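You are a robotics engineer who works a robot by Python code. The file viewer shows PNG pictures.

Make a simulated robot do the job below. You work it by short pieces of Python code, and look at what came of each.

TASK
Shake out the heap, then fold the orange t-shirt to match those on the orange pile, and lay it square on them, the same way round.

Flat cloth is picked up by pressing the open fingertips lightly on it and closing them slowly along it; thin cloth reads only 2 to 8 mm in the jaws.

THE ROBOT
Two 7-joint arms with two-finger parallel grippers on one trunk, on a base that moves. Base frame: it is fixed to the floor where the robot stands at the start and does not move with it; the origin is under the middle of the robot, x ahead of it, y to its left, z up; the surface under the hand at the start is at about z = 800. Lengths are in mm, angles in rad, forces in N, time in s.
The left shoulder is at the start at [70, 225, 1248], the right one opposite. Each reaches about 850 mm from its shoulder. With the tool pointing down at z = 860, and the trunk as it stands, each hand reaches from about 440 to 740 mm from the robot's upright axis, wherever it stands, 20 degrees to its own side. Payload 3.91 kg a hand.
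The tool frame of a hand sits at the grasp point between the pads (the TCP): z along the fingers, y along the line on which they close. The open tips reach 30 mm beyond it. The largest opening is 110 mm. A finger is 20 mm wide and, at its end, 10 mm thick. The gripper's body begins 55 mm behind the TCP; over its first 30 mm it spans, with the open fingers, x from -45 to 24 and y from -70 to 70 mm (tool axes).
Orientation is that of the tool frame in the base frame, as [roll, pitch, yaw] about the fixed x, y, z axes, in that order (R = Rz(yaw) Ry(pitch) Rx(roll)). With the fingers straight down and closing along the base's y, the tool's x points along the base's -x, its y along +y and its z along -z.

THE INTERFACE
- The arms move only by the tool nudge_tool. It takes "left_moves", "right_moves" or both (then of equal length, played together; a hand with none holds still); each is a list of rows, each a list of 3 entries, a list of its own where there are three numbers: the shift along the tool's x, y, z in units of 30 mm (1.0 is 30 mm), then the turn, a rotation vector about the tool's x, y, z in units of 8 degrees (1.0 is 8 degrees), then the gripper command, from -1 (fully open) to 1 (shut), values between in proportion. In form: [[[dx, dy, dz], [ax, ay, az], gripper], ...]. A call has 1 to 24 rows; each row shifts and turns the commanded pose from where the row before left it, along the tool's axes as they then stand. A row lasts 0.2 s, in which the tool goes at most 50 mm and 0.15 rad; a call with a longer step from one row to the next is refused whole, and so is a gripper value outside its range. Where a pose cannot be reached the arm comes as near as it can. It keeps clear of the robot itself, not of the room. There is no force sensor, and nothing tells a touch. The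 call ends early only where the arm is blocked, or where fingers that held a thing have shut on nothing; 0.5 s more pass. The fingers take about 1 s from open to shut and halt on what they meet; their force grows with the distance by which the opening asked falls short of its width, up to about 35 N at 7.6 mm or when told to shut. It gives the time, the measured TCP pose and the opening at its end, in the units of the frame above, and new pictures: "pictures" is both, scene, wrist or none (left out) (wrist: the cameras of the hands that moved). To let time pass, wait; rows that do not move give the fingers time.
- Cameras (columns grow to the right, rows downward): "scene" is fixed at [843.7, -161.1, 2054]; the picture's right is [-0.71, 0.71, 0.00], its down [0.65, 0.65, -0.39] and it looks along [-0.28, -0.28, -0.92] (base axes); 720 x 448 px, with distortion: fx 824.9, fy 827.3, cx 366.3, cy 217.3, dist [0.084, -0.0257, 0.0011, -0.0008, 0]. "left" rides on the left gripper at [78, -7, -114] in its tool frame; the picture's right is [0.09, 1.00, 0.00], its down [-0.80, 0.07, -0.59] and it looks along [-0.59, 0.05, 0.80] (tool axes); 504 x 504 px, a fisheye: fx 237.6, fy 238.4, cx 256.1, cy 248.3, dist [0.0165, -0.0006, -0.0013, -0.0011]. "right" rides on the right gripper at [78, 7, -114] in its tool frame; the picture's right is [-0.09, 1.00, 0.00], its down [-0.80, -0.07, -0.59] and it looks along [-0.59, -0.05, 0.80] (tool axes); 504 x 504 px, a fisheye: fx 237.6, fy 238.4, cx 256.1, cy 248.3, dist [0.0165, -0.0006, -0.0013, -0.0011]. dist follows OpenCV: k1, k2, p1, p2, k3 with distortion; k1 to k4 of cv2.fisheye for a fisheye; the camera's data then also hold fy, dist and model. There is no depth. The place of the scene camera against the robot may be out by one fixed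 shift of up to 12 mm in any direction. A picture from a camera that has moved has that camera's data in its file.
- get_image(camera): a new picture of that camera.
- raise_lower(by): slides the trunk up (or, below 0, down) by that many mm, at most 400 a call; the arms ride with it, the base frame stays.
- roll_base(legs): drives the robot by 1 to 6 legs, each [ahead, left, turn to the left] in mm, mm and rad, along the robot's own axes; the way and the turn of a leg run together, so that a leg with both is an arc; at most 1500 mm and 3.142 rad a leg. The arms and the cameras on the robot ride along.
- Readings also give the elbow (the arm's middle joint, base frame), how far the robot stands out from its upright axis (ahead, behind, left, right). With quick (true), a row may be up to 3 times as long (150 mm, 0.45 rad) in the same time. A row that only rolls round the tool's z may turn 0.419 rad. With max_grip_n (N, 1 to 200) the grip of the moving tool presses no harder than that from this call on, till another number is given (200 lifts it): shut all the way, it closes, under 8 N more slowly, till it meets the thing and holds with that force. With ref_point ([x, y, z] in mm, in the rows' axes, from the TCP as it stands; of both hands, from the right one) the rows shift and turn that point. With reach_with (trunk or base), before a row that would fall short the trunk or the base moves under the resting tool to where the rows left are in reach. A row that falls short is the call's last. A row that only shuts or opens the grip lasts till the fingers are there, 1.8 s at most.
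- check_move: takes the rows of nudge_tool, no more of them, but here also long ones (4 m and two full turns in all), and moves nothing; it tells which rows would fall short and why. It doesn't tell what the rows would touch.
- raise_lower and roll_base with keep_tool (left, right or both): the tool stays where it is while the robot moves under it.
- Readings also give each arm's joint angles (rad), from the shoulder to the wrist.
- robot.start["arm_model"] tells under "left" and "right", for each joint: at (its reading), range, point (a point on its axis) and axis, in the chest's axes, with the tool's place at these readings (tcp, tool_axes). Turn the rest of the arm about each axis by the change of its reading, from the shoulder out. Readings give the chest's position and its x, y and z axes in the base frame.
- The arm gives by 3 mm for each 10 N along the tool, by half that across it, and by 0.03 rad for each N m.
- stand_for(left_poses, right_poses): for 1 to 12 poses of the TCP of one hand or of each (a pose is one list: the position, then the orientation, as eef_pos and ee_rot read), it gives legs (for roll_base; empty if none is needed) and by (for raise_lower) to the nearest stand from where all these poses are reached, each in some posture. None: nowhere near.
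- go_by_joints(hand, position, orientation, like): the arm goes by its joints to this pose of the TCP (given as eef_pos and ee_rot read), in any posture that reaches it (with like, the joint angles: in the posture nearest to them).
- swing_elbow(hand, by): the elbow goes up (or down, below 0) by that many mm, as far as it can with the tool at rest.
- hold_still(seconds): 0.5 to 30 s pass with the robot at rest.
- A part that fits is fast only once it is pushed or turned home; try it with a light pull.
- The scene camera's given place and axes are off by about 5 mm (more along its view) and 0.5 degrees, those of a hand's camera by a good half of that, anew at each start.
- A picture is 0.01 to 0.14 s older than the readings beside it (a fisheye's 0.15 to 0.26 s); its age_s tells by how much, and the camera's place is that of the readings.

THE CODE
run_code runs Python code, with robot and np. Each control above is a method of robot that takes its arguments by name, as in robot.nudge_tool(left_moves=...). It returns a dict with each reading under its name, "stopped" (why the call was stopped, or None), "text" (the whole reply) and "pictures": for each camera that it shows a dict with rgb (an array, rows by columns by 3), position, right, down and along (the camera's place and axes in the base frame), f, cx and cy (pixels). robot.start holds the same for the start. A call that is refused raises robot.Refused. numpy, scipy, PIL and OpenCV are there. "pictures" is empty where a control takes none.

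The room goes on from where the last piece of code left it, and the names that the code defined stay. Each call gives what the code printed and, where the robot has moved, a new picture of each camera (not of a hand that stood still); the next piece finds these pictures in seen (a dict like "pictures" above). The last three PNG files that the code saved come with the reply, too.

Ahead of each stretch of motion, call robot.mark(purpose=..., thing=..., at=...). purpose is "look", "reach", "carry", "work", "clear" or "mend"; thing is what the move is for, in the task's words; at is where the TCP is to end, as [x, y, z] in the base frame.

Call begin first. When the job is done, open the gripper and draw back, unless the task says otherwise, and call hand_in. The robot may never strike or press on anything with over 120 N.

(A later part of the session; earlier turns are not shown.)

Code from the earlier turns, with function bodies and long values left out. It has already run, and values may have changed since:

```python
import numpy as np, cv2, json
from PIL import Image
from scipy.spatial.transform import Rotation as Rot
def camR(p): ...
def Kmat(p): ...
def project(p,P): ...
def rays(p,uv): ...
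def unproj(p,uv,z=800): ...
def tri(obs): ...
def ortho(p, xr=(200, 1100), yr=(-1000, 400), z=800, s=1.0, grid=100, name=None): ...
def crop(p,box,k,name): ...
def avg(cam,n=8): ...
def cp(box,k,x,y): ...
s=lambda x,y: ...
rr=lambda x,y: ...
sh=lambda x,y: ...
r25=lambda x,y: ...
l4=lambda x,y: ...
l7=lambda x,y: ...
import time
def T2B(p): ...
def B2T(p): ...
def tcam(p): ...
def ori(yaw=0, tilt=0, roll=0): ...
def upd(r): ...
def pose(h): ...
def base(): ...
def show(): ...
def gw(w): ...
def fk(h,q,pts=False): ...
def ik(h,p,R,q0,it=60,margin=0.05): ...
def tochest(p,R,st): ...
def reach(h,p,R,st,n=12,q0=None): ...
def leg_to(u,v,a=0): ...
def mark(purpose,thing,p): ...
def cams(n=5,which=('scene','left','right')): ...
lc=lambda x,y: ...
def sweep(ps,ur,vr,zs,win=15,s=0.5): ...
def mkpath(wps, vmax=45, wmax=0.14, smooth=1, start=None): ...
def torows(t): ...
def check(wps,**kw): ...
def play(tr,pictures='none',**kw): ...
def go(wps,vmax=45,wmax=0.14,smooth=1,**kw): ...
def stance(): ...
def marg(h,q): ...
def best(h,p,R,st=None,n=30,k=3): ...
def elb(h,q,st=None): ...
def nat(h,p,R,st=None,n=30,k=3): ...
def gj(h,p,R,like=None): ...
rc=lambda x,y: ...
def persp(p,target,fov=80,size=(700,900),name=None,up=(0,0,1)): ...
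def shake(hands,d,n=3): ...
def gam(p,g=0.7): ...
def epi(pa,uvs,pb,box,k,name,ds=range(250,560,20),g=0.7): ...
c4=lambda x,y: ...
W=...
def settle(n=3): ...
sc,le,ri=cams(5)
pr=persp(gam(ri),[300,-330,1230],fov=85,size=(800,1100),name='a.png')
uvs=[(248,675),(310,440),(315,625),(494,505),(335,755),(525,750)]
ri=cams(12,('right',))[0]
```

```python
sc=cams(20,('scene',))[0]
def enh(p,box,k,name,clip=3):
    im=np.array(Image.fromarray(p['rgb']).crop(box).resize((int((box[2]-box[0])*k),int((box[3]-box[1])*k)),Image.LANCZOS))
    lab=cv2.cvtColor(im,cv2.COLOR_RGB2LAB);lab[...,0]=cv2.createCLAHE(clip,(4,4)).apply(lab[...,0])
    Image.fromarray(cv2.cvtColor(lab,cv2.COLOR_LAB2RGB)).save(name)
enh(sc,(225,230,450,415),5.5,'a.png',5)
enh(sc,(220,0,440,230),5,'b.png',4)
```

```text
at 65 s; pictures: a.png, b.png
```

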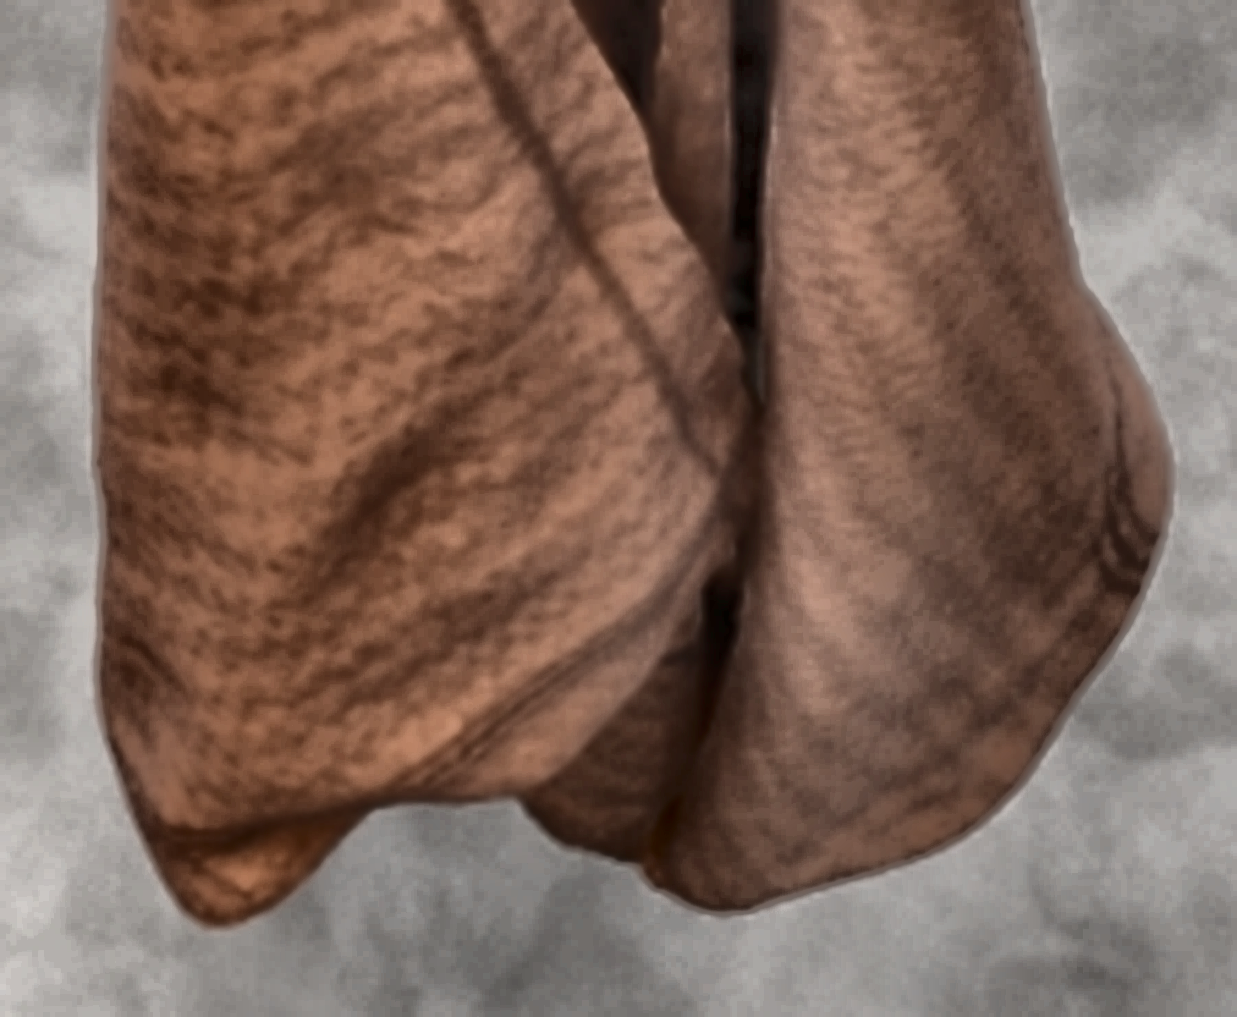

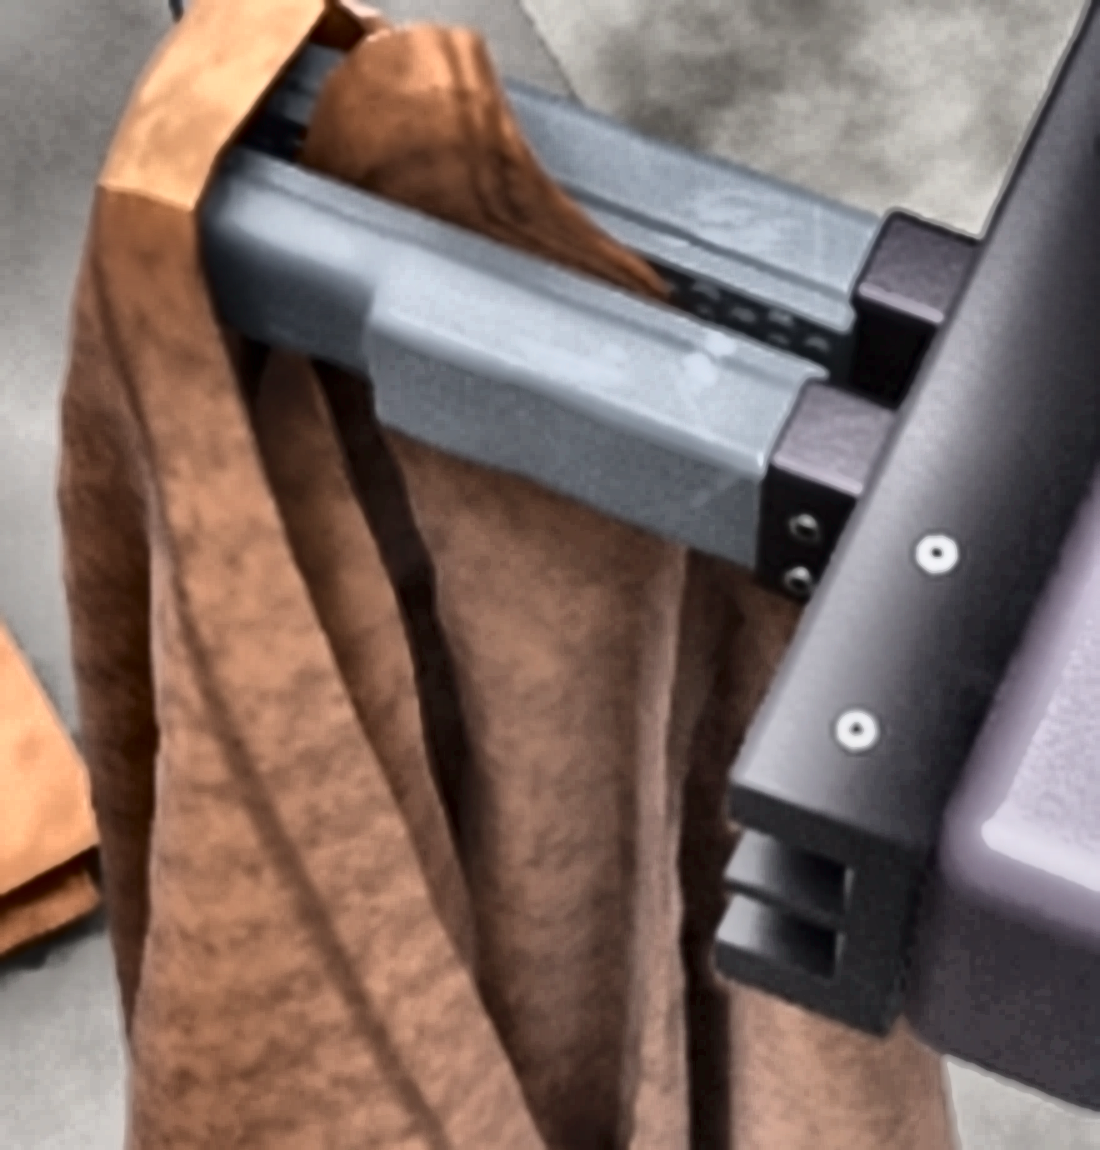

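```python
for p,y,t in [([170,-400,1640],-120,92),([150,-400,1640],-125,95),([150,-400,1630],-120,100),([130,-400,1640],-130,95)]:
    print(p,y,t,[ (q,marg('left',q).min().round(2)) for q in nat('left',p,ori(y,t,180),k=1)])
    check([dict(left=(p,ori(y,t,180)),right=([290,-730,1220],ori(95,85)),n=6)])
```

```text
[170, -400, 1640] -120 92 [(array([ 2.08,  0.33, -1.19,  0.84, -0.04,  1.47, -0.89]), np.float64(0.54))]
6 rows: every row is in reach
[150, -400, 1640] -125 95 [(array([ 2.01,  0.33, -1.09,  0.92, -0.  ,  1.45, -0.84]), np.float64(0.56))]
6 rows: every row is in reach
[150, -400, 1630] -120 100 [(array([ 1.95,  0.44, -1.15,  1.11,  0.22,  1.25, -0.69]), np.float64(0.76))]
6 rows: every row is in reach
[130, -400, 1640] -130 95 [(array([ 1.98,  0.31, -1.03,  0.95, -0.02,  1.48, -0.83]), np.float64(0.52))]
6 rows: every row is in reach
at 65 s; pictures: scene
```

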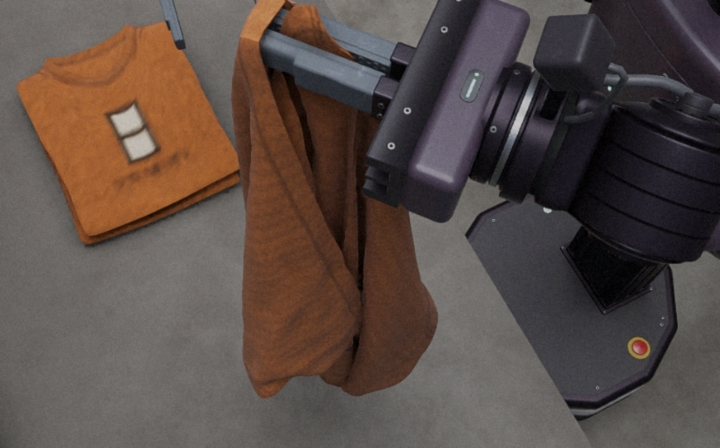

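```python
W=[dict(left=([135,-370,1645],ori(-130,95,180)),right=([300,-720,1230],ori(98,85)),n=14)]
r=check([{**W[0],'n':6}])
if 'fall short' not in r['text']:
    mark('reach','second hem corner of the t-shirt',[300,-720,1230])
    go(W);upd(robot.hold_still(seconds=1.0));show();settle()
    sc,ri=cams(8,('scene','right'))
    pr=persp(gam(ri),[160,-390,1220],fov=75,size=(800,1100),name='a.png')
```

```text
6 rows: every row is in reach
left 14 rows; err [0.4 0.7 0.2] 0.01 w 3.4
right 14 rows; err [-0.1  1.  -0.1] 0.008 w 90.4
left [ 135.2 -369.  1645.3] z [-0.64 -0.76  0.08] y [-0.77  0.64  0.01] w 3.4 q [ 1.98  0.34 -1.04  0.92  0.3   1.54 -0.51] elb [  43.  -87. 1373.]
right [ 299.8 -719.2 1230.1] z [-0.14  0.99 -0.09] y [-0.99 -0.14 -0.01] w 90.4 q [ 1.8   0.92 -1.9   0.86 -0.43  1.82  1.07] elb [ -29. -848. 1286.]
base [-287.  -393.7   -0.2] chest z 1248.1 clock 70.4 stopped None
at 74 s; pictures: scene, right, left, a.png
```

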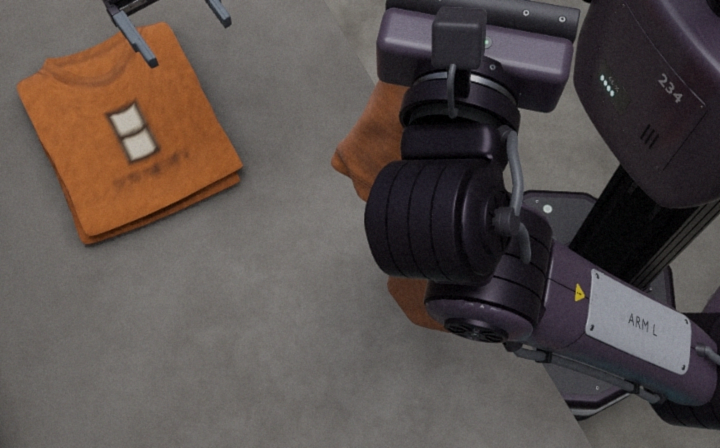

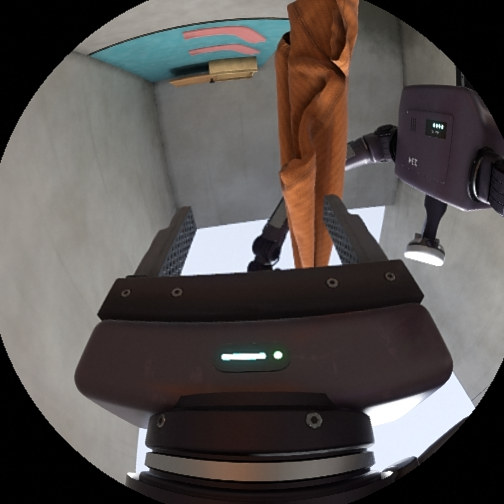

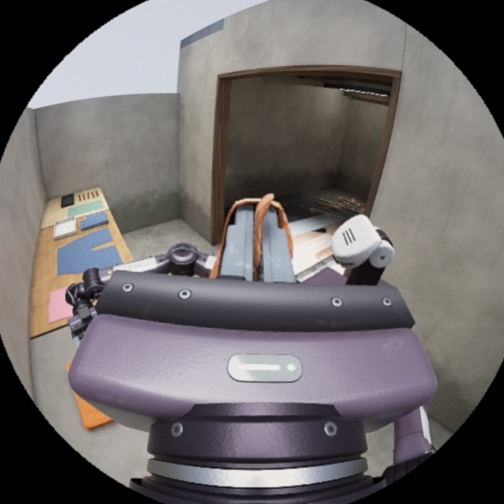

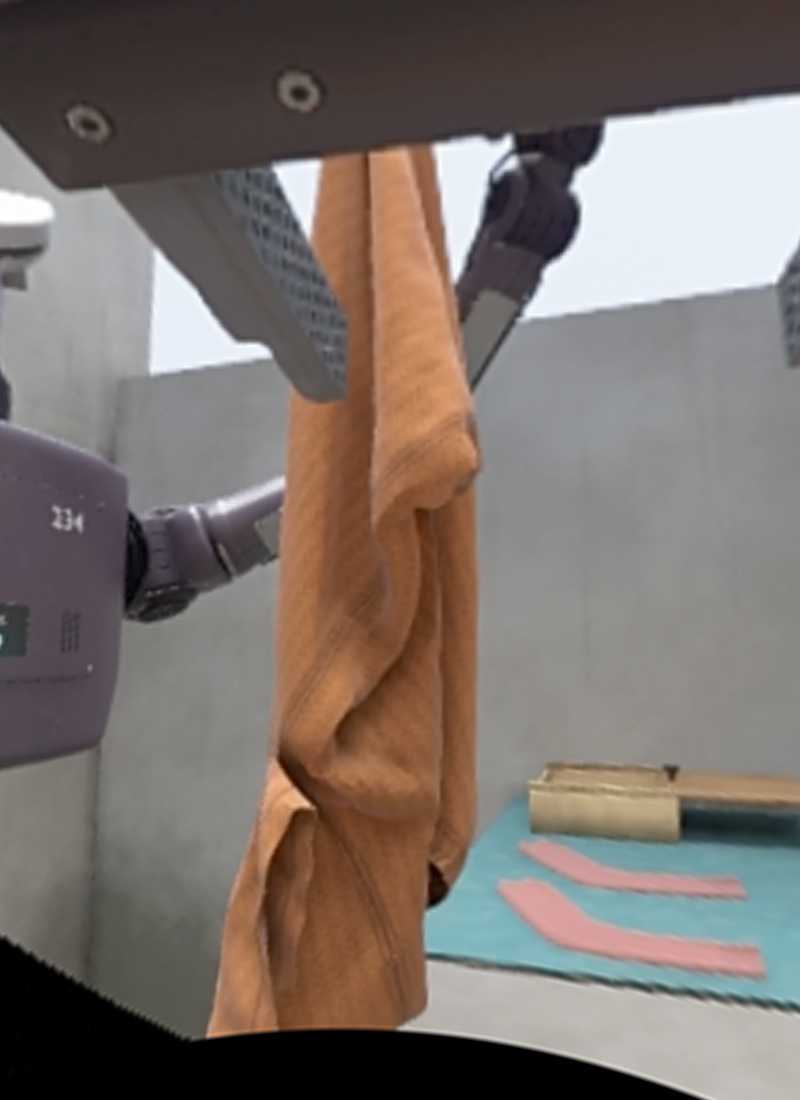

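```python
ri=cams(15,('right',))[0];sc=cams(10,('scene',))[0]
print(tri([(pr,(478,462)),(sc,(332,161))]))
pz=persp(gam(ri),[215,-450,1230],fov=32,size=(900,1100),name='a.png')
enh(pz,(0,0,900,1100),1,'a.png',2)
enh(sc,(315,70,415,210),8,'b.png',3)
epi(pr,[(478,462),(465,420),(378,490),(430,508),(380,590)],sc,(300,70,420,210),7,'c.png',ds=range(330,540,20))
```

```text
(array([ 222.29, -450.66, 1261.9 ]), [4.6, 4.6])
at 74 s; pictures: a.png, b.png, c.png
```

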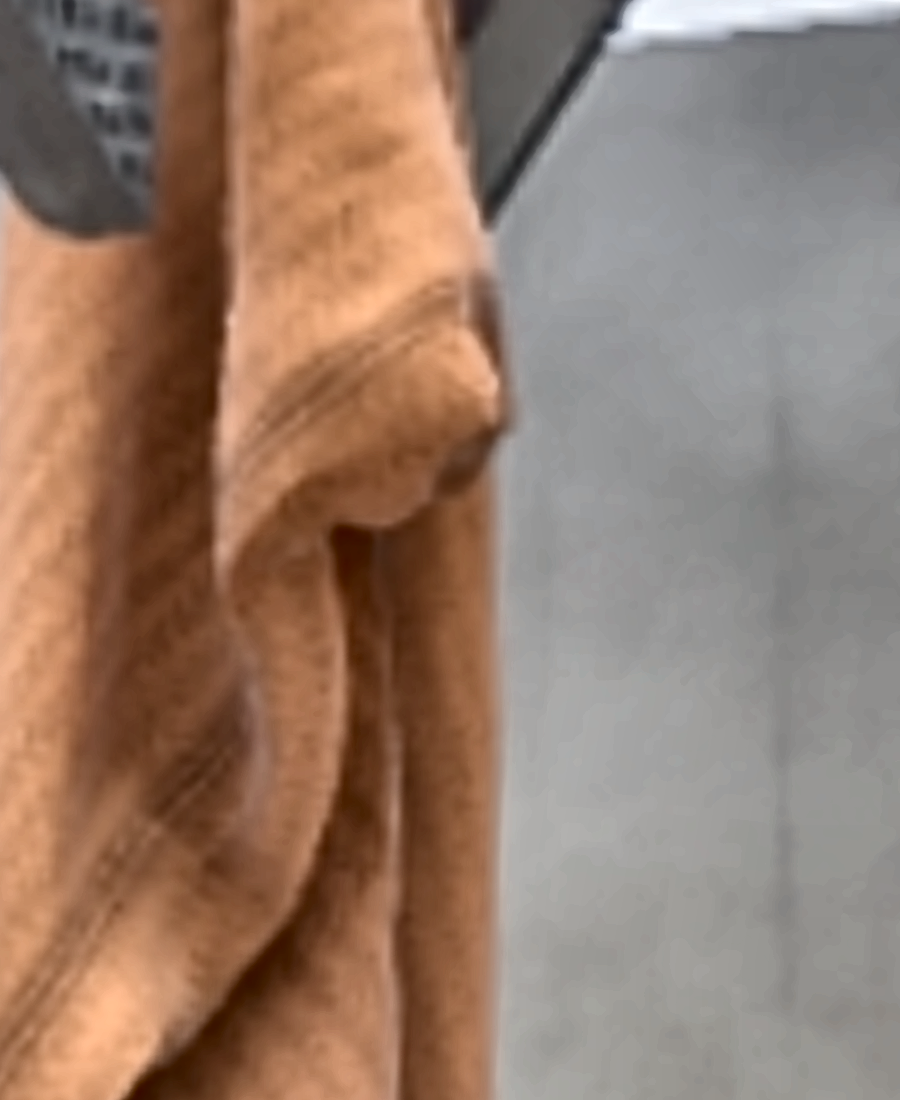

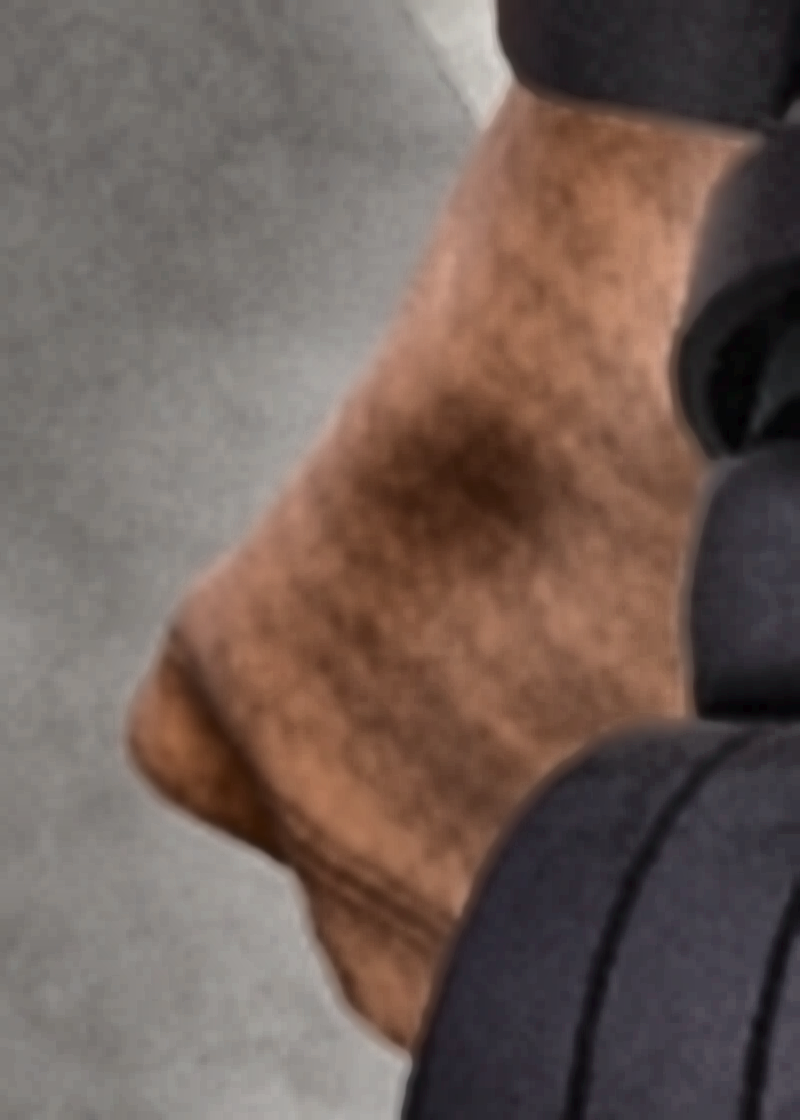

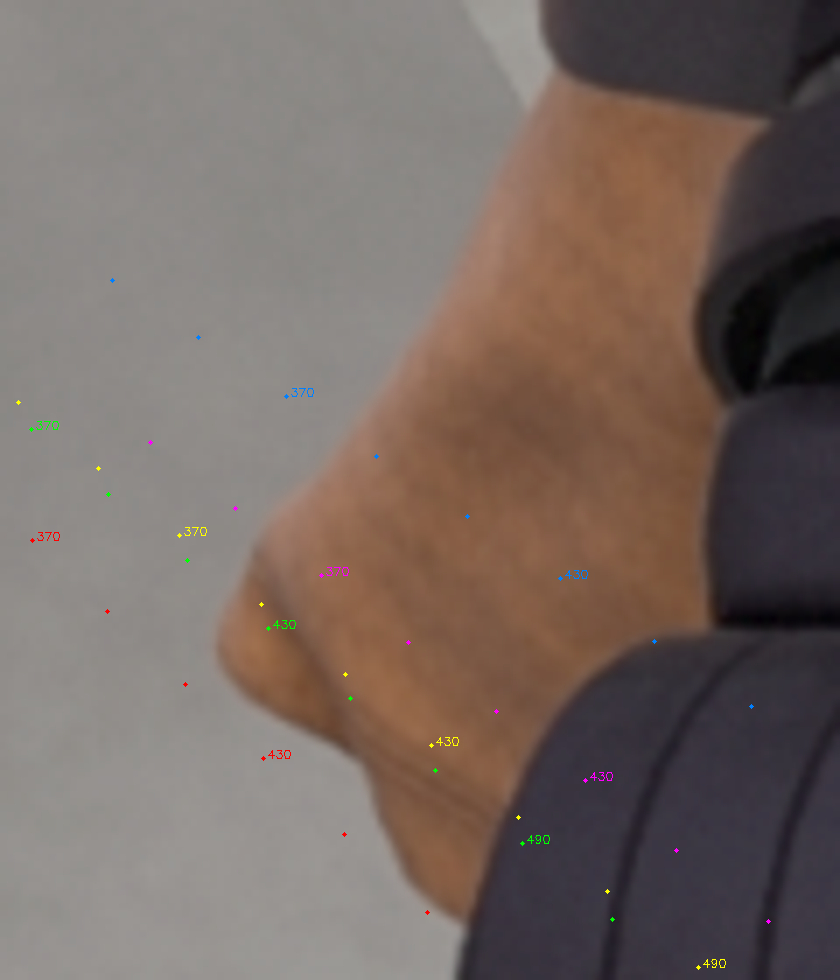

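```python
def movecam(p,p0,p1,yaw):
    Rz=Rot.from_euler('z',yaw,degrees=True).as_matrix();q=dict(p)
    q['position']=Rz@(p['position']-np.asarray(p0))+p1
    for k in('right','down','along'):q[k]=Rz@p[k]
    return q
p0=np.array([287.7,-319.7,1690.1]);p1=pose('left')[0]
e5=lambda x,y:cp((225,230),5.5,x,y)
scp=movecam(sc,p0,p1,-80)
print('bulge',tri([(pr,(478,462)),(sc,(332,161)),(scp,e5(215,925))]))
for nm,uv in [('corner',e5(735,520)),('seam1',e5(560,660)),('seam2',e5(400,790)),('hem mid',e5(600,30))]:
    print(nm)
    for z in (1150,1200,1250,1300,1350,1400):
        X=unproj(scp,[uv],z)[0];print('   ',X.round(),np.linalg.norm(X-p1).round(),project(sc,X)[0].round(),project(pr,X)[0].round())
```

```text
bulge (array([ 222.6 , -452.87, 1260.72]), [4.7, 4.9, 1.4])
corner
    [ 154. -345. 1150.] 496.0 [426. 255.] [412. 655.]
    [ 168. -349. 1200.] 447.0 [416. 242.] [429. 584.]
    [ 181. -352. 1250.] 398.0 [406. 227.] [445. 513.]
    [ 195. -356. 1300.] 351.0 [394. 211.] [462. 441.]
    [ 208. -360. 1350.] 304.0 [382. 193.] [479. 369.]
    [ 222. -364. 1400.] 260.0 [367. 172.] [495. 297.]
seam1
    [ 170. -385. 1150.] 497.0 [397. 233.] [417. 656.]
    [ 183. -387. 1200.] 448.0 [388. 220.] [435. 579.]
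    [ 196. -388. 1250.] 400.0 [378. 206.] [452. 503.]
    [ 208. -389. 1300.] 354.0 [367. 190.] [470. 427.]
    [ 221. -391. 1350.] 308.0 [355. 172.] [487. 351.]
    [ 233. -392. 1400.] 265.0 [341. 152.] [504. 275.]
seam2
    [ 185. -421. 1150.] 501.0 [372. 213.] [423. 658.]
    [ 197. -420. 1200.] 452.0 [363. 201.] [442. 575.]
    [ 209. -420. 1250.] 405.0 [354. 187.] [460. 492.]
    [ 220. -419. 1300.] 359.0 [343. 171.] [478. 411.]
    [ 232. -418. 1350.] 315.0 [331. 154.] [496. 331.]
    [ 244. -418. 1400.] 273.0 [318. 134.] [513. 253.]
hem mid
    [  48. -341. 1150.] 504.0 [506. 220.] [282. 654.]
    [  68. -345. 1200.] 451.0 [496. 207.] [304. 588.]
    [  88. -349. 1250.] 399.0 [485. 193.] [327. 521.]
    [ 107. -353. 1300.] 347.0 [472. 177.] [349. 453.]
    [ 127. -357. 1350.] 296.0 [458. 159.] [372. 384.]
    [ 147. -361. 1400.] 246.0 [443. 140.] [396. 314.]
at 74 s; pictures: none, as the robot has not moved
```

```python
st=stance()
for zt in (1248,1440):
  for p,y,t in [([220,-370,1620],-90,60),([220,-370,1620],-90,45),([220,-370,1620],-60,45),([220,-370,1620],-90,25),([200,-370,1620],-120,50),([220,-370,1620],-60,10)]:
    print(zt,p,y,t,[ (q,marg('left',q).min().round(2)) for q in nat('left',p,ori(y,t,180),st=(*st[:3],zt),k=1,n=16)])
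```

```text
1248 [220, -370, 1620] -90 60 [(array([ 2.4 ,  0.2 , -1.9 ,  0.46,  0.6 ,  1.7 , -0.25]), np.float64(0.31))]
1248 [220, -370, 1620] -90 45 []
1248 [220, -370, 1620] -60 45 [(array([ 2.55,  0.06, -2.28,  0.33,  0.91,  1.76,  0.37]), np.float64(0.25))]
1248 [220, -370, 1620] -90 25 []
1248 [200, -370, 1620] -120 50 []
1248 [220, -370, 1620] -60 10 []
1440 [220, -370, 1620] -90 60 [(array([ 2.27,  0.67, -1.62,  1.4 , -0.81,  1.04, -1.58]), np.float64(0.66))]
1440 [220, -370, 1620] -90 45 [(array([ 2.51,  0.46, -1.93,  1.23, -0.93,  1.24, -1.71]), np.float64(0.46))]
1440 [220, -370, 1620] -60 45 [(array([ 2.48,  0.57, -1.67,  1.46, -1.12,  0.72, -1.28]), np.float64(0.34))]
1440 [220, -370, 1620] -90 25 [(array([ 2.73,  0.1 , -2.39,  1.06, -0.8 ,  1.57, -1.73]), np.float64(0.17))]
1440 [200, -370, 1620] -120 50 [(array([ 2.42,  0.42, -2.06,  1.12, -0.23,  1.68, -1.54]), np.float64(0.33))]
1440 [220, -370, 1620] -60 10 [(array([ 2.51,  0.06, -2.42,  0.79,  1.21,  1.96,  0.67]), np.float64(0.05))]
at 74 s; pictures: none, as the robot has not moved
```

```python
mark('work','shake out the heap',[240,-340,1640])
r=upd(robot.raise_lower(by=170,keep_tool='both'));show()
W=[dict(left=([235,-340,1640],ori(-80,42,180)),right=([280,-720,1230],ori(90,82)),n=8)]
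r=check(W+[dict(left=([235,-340,1570],None))])
if 'fall short' not in r['text']:
    go(W);shake(['left'],[0,30,-70],2)
    upd(robot.hold_still(seconds=1.0));show();settle()
    sc,ri=cams(8,('scene','right'))
    pr=persp(gam(ri),[240,-350,1220],fov=75,size=(800,1100),name='a.png')
```

```text
left [ 134.5 -369.5 1644.3] z [-0.64 -0.77  0.08] y [-0.77  0.64  0.01] w 3.4 q [ 1.71  0.65 -1.25  1.46  0.46  1.39 -0.69] elb [  30.   -4. 1458.]
right [ 300.8 -719.3 1228.8] z [-0.14  0.99 -0.09] y [-0.99 -0.14 -0.01] w 90.4 q [ 1.42  0.81 -1.87  0.67 -0.26  1.85  0.92] elb [  -3. -824. 1378.]
base [-287.  -393.7   -0.2] chest z 1417.0 clock 77.3 stopped None
9 rows: every row is in reach
left 9 rows; err [ 0.6  0.4 -0.1] 0.011 w 3.4
right 9 rows; err [-0.9  0.9  1.5] 0.005 w 90.4
left 8 rows; err [-1.3 -3.8  0.6] 0.002 w 3.4
left [ 233.8 -344.9 1640.7] z [ 0.11 -0.67 -0.74] y [-0.99 -0.17  0.  ] w 3.4 q [ 2.71  0.42 -2.21  1.2  -0.55  1.35 -1.31] elb [ -89.  -63. 1668.]
right [ 278.8 -719.9 1231.4] z [-0.    0.99 -0.14] y [-1. -0.  0.] w 90.4 q [ 1.48  1.04 -1.84  1.03 -0.35  1.56  0.89] elb [ -54. -870. 1397.]
base [-287.  -393.7   -0.2] chest z 1417.4 clock 84.0 stopped None
at 87 s; pictures: scene, right, left, a.png
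```

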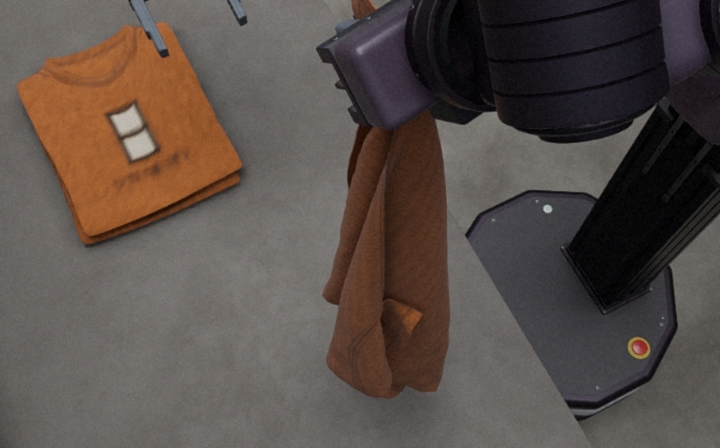

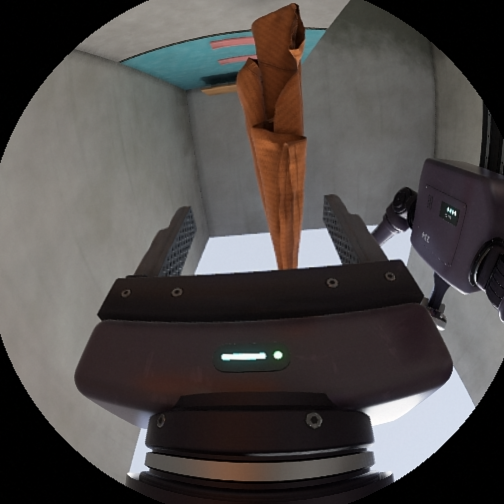

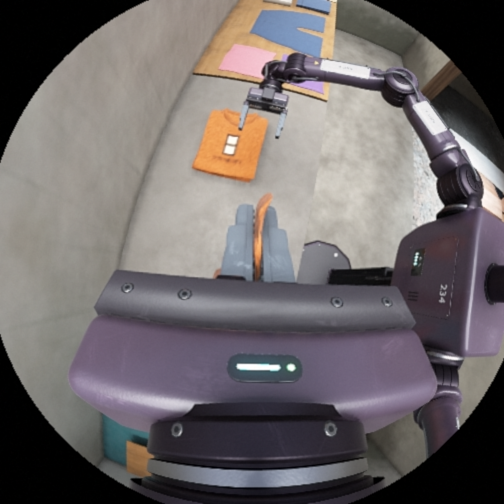

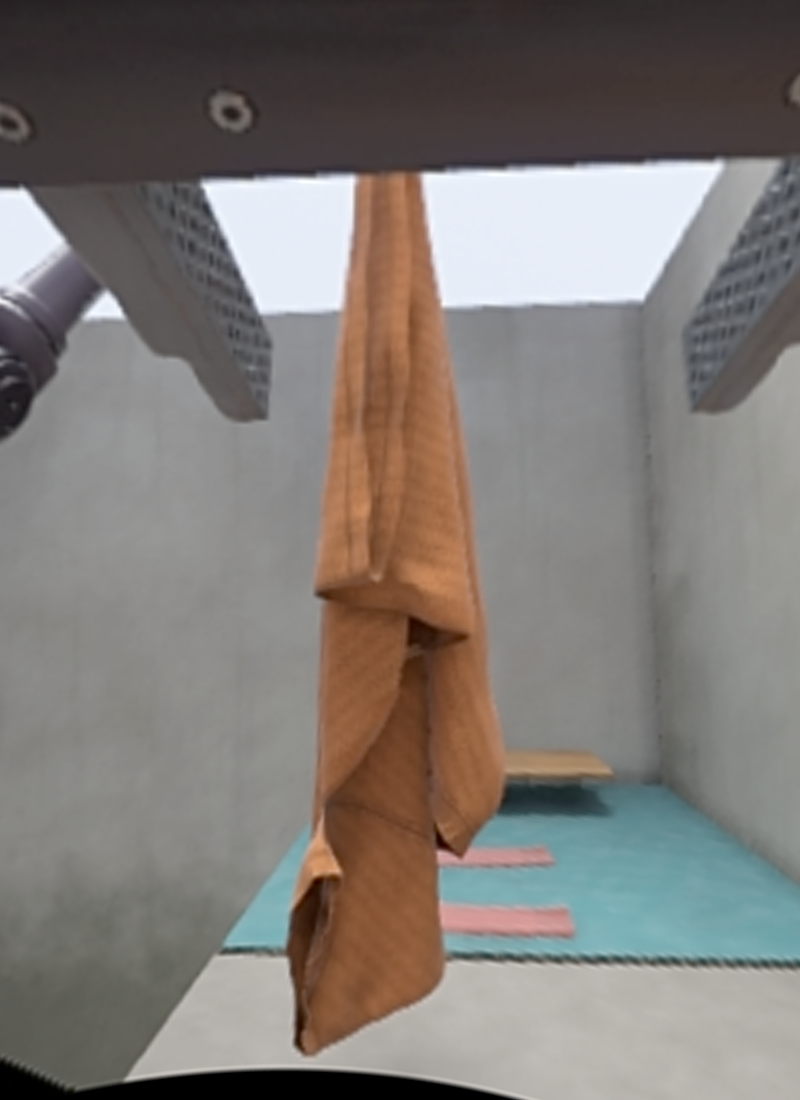

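```python
ri=cams(12,('right',))[0]
d=rays(pr,(377,580))[0];print([(t,(pr['position']+d*t).round().tolist()) for t in (380,420,460,500)])
pz0=persp(gam(ri),[232,-400,1210],fov=28,size=(900,1100))
enh(pz0,(0,0,900,1100),1,'a.png',2)
mark('reach','second hem corner of the t-shirt',[232,-400,1200])
go([dict(right=([262,-540,1215],ori(92,88),70))])
ri=cams(12,('right',))[0]
pz1=persp(gam(ri),[232,-400,1210],fov=45,size=(900,1100))
enh(pz1,(0,0,900,1100),1,'b.png',2)
```

```text
[(380, [235.0, -465.0, 1192.0]), (420, [232.0, -426.0, 1195.0]), (460, [228.0, -386.0, 1197.0]), (500, [224.0, -346.0, 1199.0])]
right 5 rows; err [-0.   0.2  1.1] 0.002 w 70.3
at 90 s; pictures: scene, right, a.png, b.png
```

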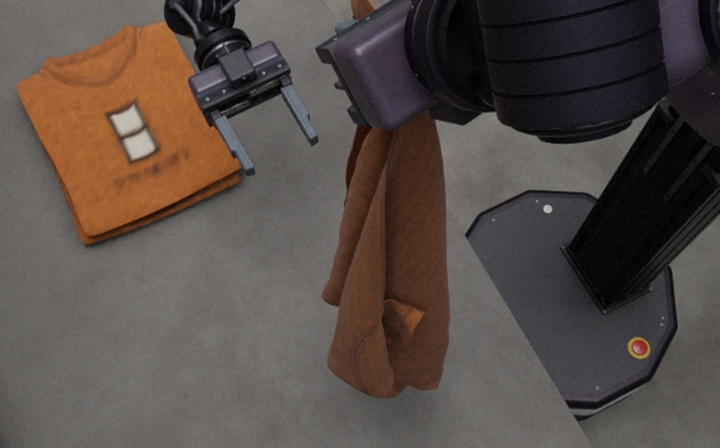

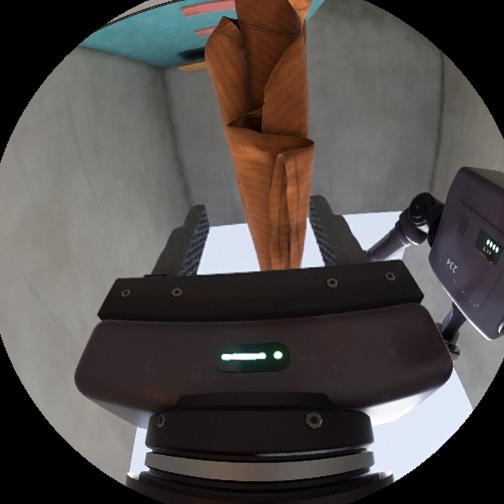

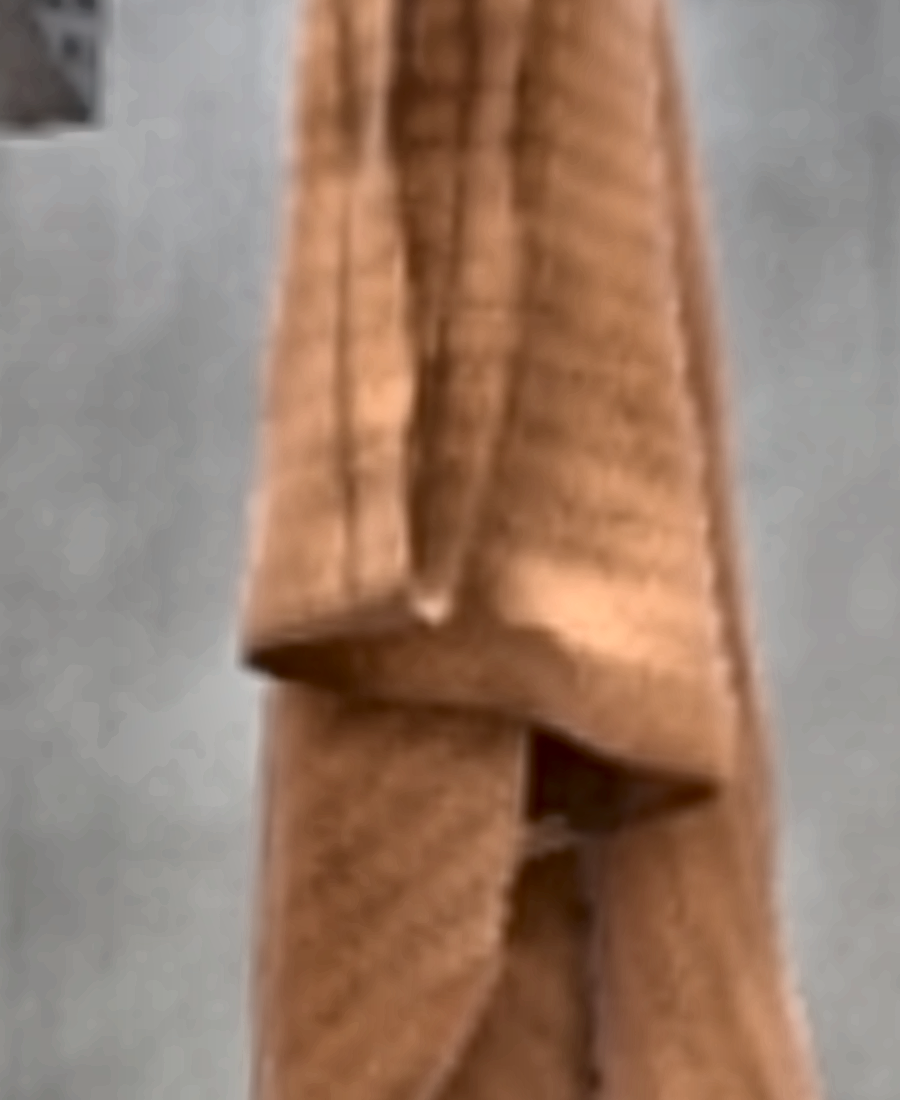

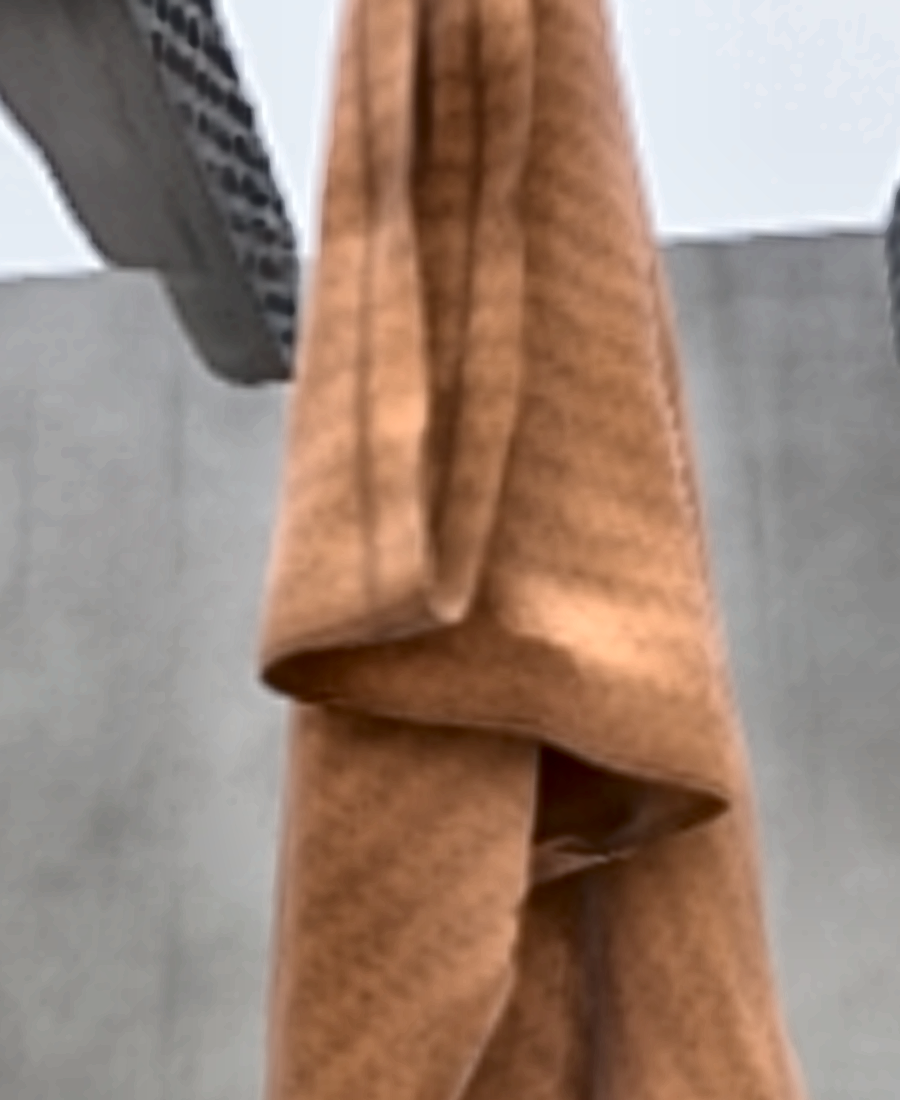

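```python
for nm,a,b in [('corner',(432,620),(450,621)),('fold1',(243,660),(262,678)),('fold2',(720,792),(728,803)),('mid',(530,722),(540,737))]:
    X,e=tri([(pz0,a),(pz1,b)]);print(nm,X,e,project(sc,X))
enh(cams(10,('scene',))[0],(320,100,420,320),5,'a.png',3)
```

```text
corner [ 229.8  -396.43 1196.15] [1.8, 1.8] [[347.09 232.  ]]
fold1 [ 184.66 -366.52 1189.87] [1.3, 1.3] [[395.   238.76]]
fold2 [ 286.27 -378.88 1161.06] [0.1, 0.1] [[310.59 277.61]]
mid [ 247.53 -375.21 1175.47] [0.8, 0.8] [[342.04 261.09]]
at 90 s; pictures: a.png
```

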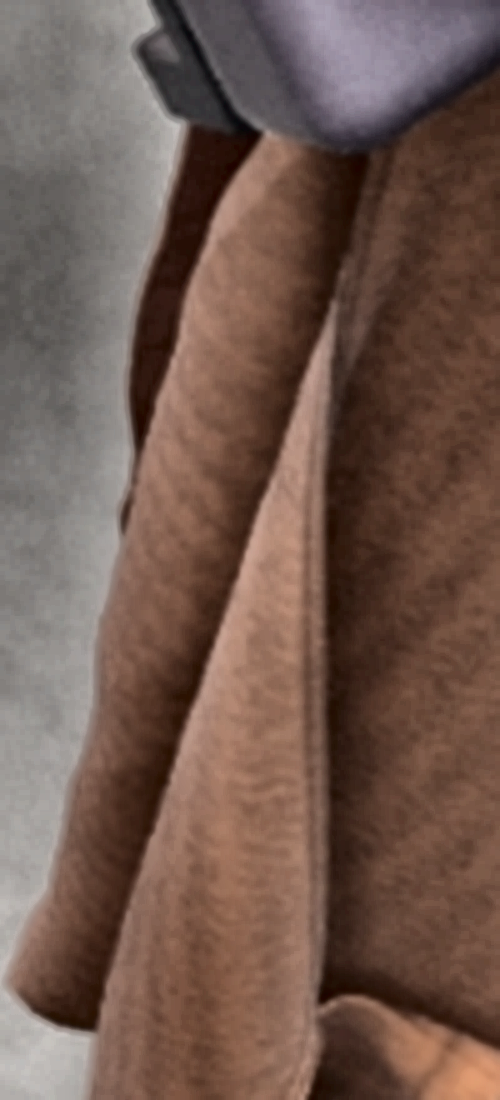

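```python
sc=cams(6,('scene',))[0]
print(tri([(pz1,(728,803)),(sc,(322,296))]))
print(tri([(pz1,(450,621)),(sc,(344.4,205))]))
epi(pz1,[(450,621),(728,803),(262,678),(520,380),(410,200)],sc,(310,110,420,320),5,'a.png',ds=range(210,340,10))
for t in (230,250,270): print(t,pz1['position']+t*rays(pz1,(450,621))[0])
```

```text
(array([ 286.64, -352.79, 1163.08]), [2.0, 2.0])
(array([ 226.01, -426.51, 1192.31]), [9.1, 9.1])
230 [ 235.51 -431.97 1188.73]
250 [ 233.38 -412.52 1192.83]
270 [ 231.24 -393.06 1196.94]
at 90 s; pictures: a.png
```

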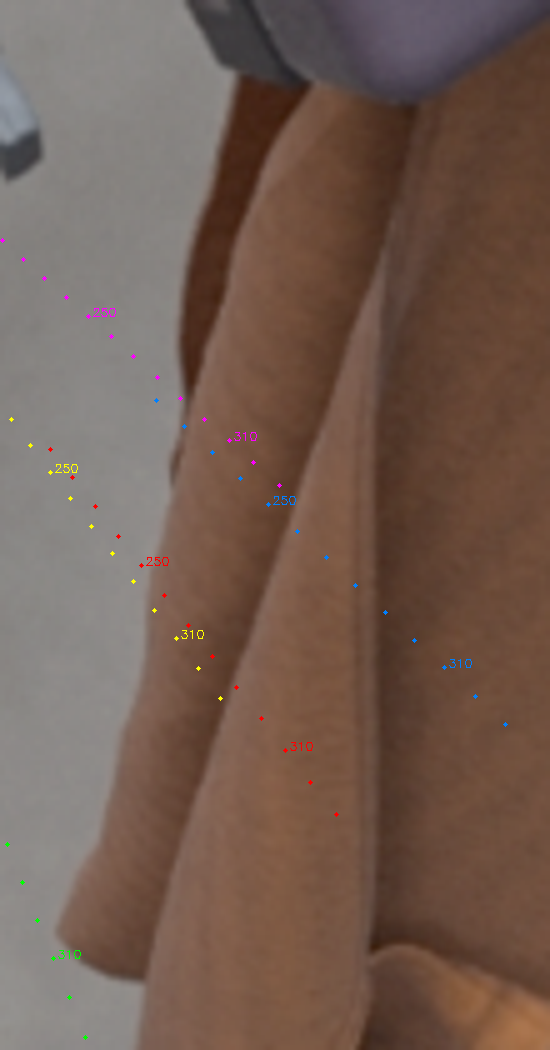

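```python
R=ori(122,88);C=np.array([231,-392,1213.])
W=[dict(right=(C-85*R[:,2],R,55))]
r=check(W+[dict(right=(C,R))])
if 'fall short' not in r['text']:
    go(W)
    ri=cams(12,('right',))[0]
    pz2=persp(gam(ri),[231,-392,1200],fov=50,size=(900,1000))
    enh(pz2,(0,0,900,1000),1,'a.png',2)
```

```text
3 rows: every row is in reach
right 4 rows; err [ 0.9  0.7 -0.4] 0.004 w 54.7
at 94 s; pictures: scene, right, a.png
```

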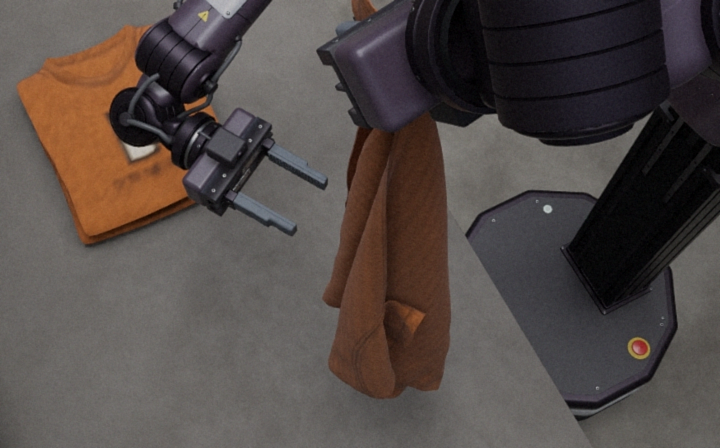

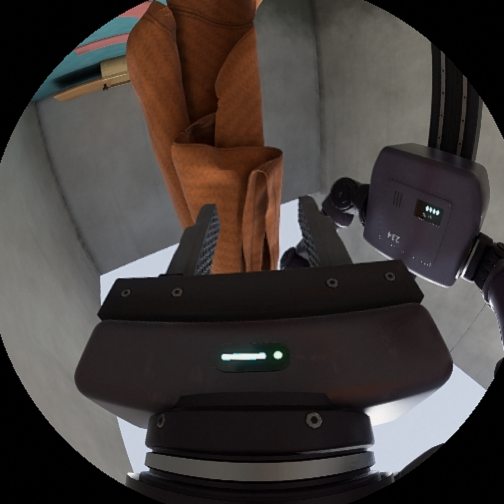

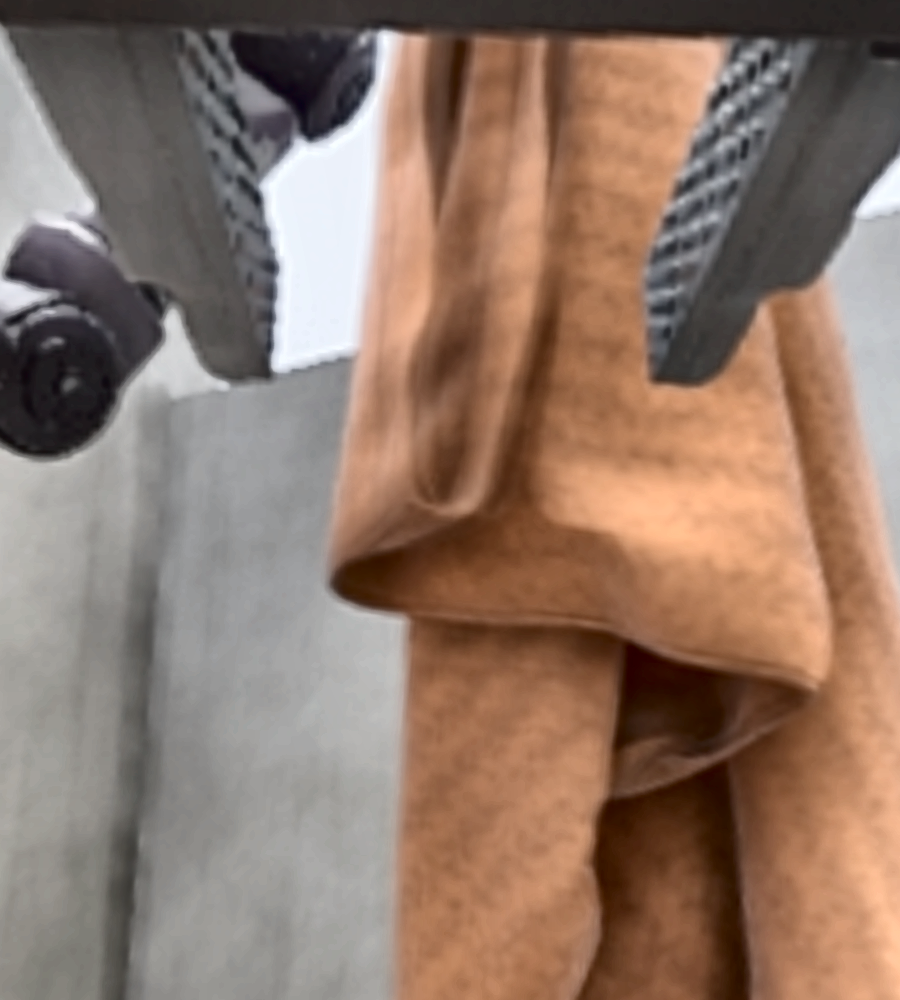

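```python
p,R=pose('right')
for nm,a,b in [('corner',(450,621),(458,514)),('fold1',(262,678),(330,582)),('fold2',(728,803),(820,690)),('mid',(540,737),(622,640))]:
    X,e=tri([(pz1,a),(pz2,b)]);print(nm,X,e,R.T@(X-p))
```

```text
corner [ 230.74 -388.44 1197.98] [0.1, 0.1] [14.82 -0.5  88.46]
fold1 [ 187.53 -372.29 1190.71] [1.2, 1.2] [ 20.97  27.6  125.26]
fold2 [ 288.95 -349.98 1163.53] [0.4, 0.4] [ 49.08 -70.29  91.35]
mid [ 246.95 -344.37 1178.4 ] [0.7, 0.7] [ 33.41 -37.61 117.87]
at 94 s; pictures: none, as the robot has not moved
```

```python
p,R=pose('right');T=p+R@[-3,4,84]
mark('reach','second hem corner of the t-shirt',T)
go([dict(right=(p+R@[-2,3,45],None,44)),dict(right=(T,None,44),v=20),dict(right=(None,None,0))],smooth=0)
show()
```

```text
right 5 rows; err [-0.6 -0.7 -0.1] 0.003 w 2.7
left [ 234.5 -343.2 1640.7] z [ 0.11 -0.67 -0.74] y [-0.99 -0.17  0.  ] w 3.4 q [ 2.71  0.42 -2.21  1.2  -0.55  1.35 -1.31] elb [ -90.  -64. 1668.]
right [ 228.4 -394.8 1215.8] z [-0.53  0.85 -0.03] y [-0.85 -0.53  0.  ] w 2.7 q [ 1.38  0.47 -1.75  1.1  -0.4   1.47  0.86] elb [  50. -739. 1362.]
base [-287.  -393.7   -0.2] chest z 1417.4 clock 96.5 stopped None
at 97 s; pictures: scene, right
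```

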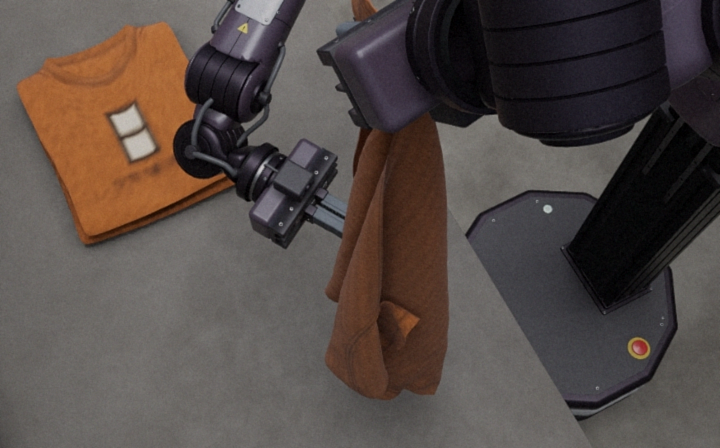

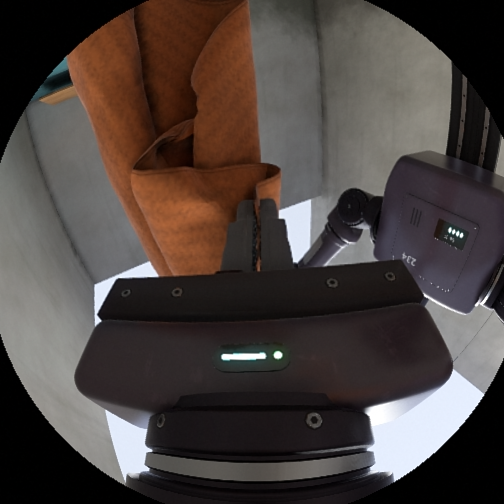

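```python
W=[dict(left=([232,-270,1620],ori(-80,50,180)),right=([225,-540,1370],ori(100,70))),
   dict(left=([230,-186,1570],ori(-75,60,180)),right=([230,-604,1570],ori(75,55)))]
r=check(W+[dict(left=([270,-186,1500],None),right=([270,-604,1500],None))])
if 'fall short' not in r['text']:
    mark('work','shake out the t-shirt',[230,-604,1570])
    go(W);show()
```

```text
5 rows: every row is in reach
left 10 rows; err [-0.1  5.7 -0.3] 0.007 w 3.4
right 10 rows; err [-1.  -0.6 -0.7] 0.005 w 2.7
left [ 229.9 -180.3 1569.7] z [ 0.23 -0.83 -0.5 ] y [-0.96 -0.26 -0.  ] w 3.4 q [ 2.63  1.04 -2.09  1.52 -0.83  1.11 -1.67] elb [-126.   80. 1557.]
right [ 229.  -604.6 1569.3] z [ 0.21  0.79 -0.57] y [-0.97  0.26  0.  ] w 2.7 q [ 2.43  0.96 -1.77  1.39 -1.24  1.04  1.21] elb [ -95. -854. 1558.]
base [-287.  -393.7   -0.2] chest z 1417.2 clock 101.6 stopped None
at 102 s; pictures: scene, right, left
```

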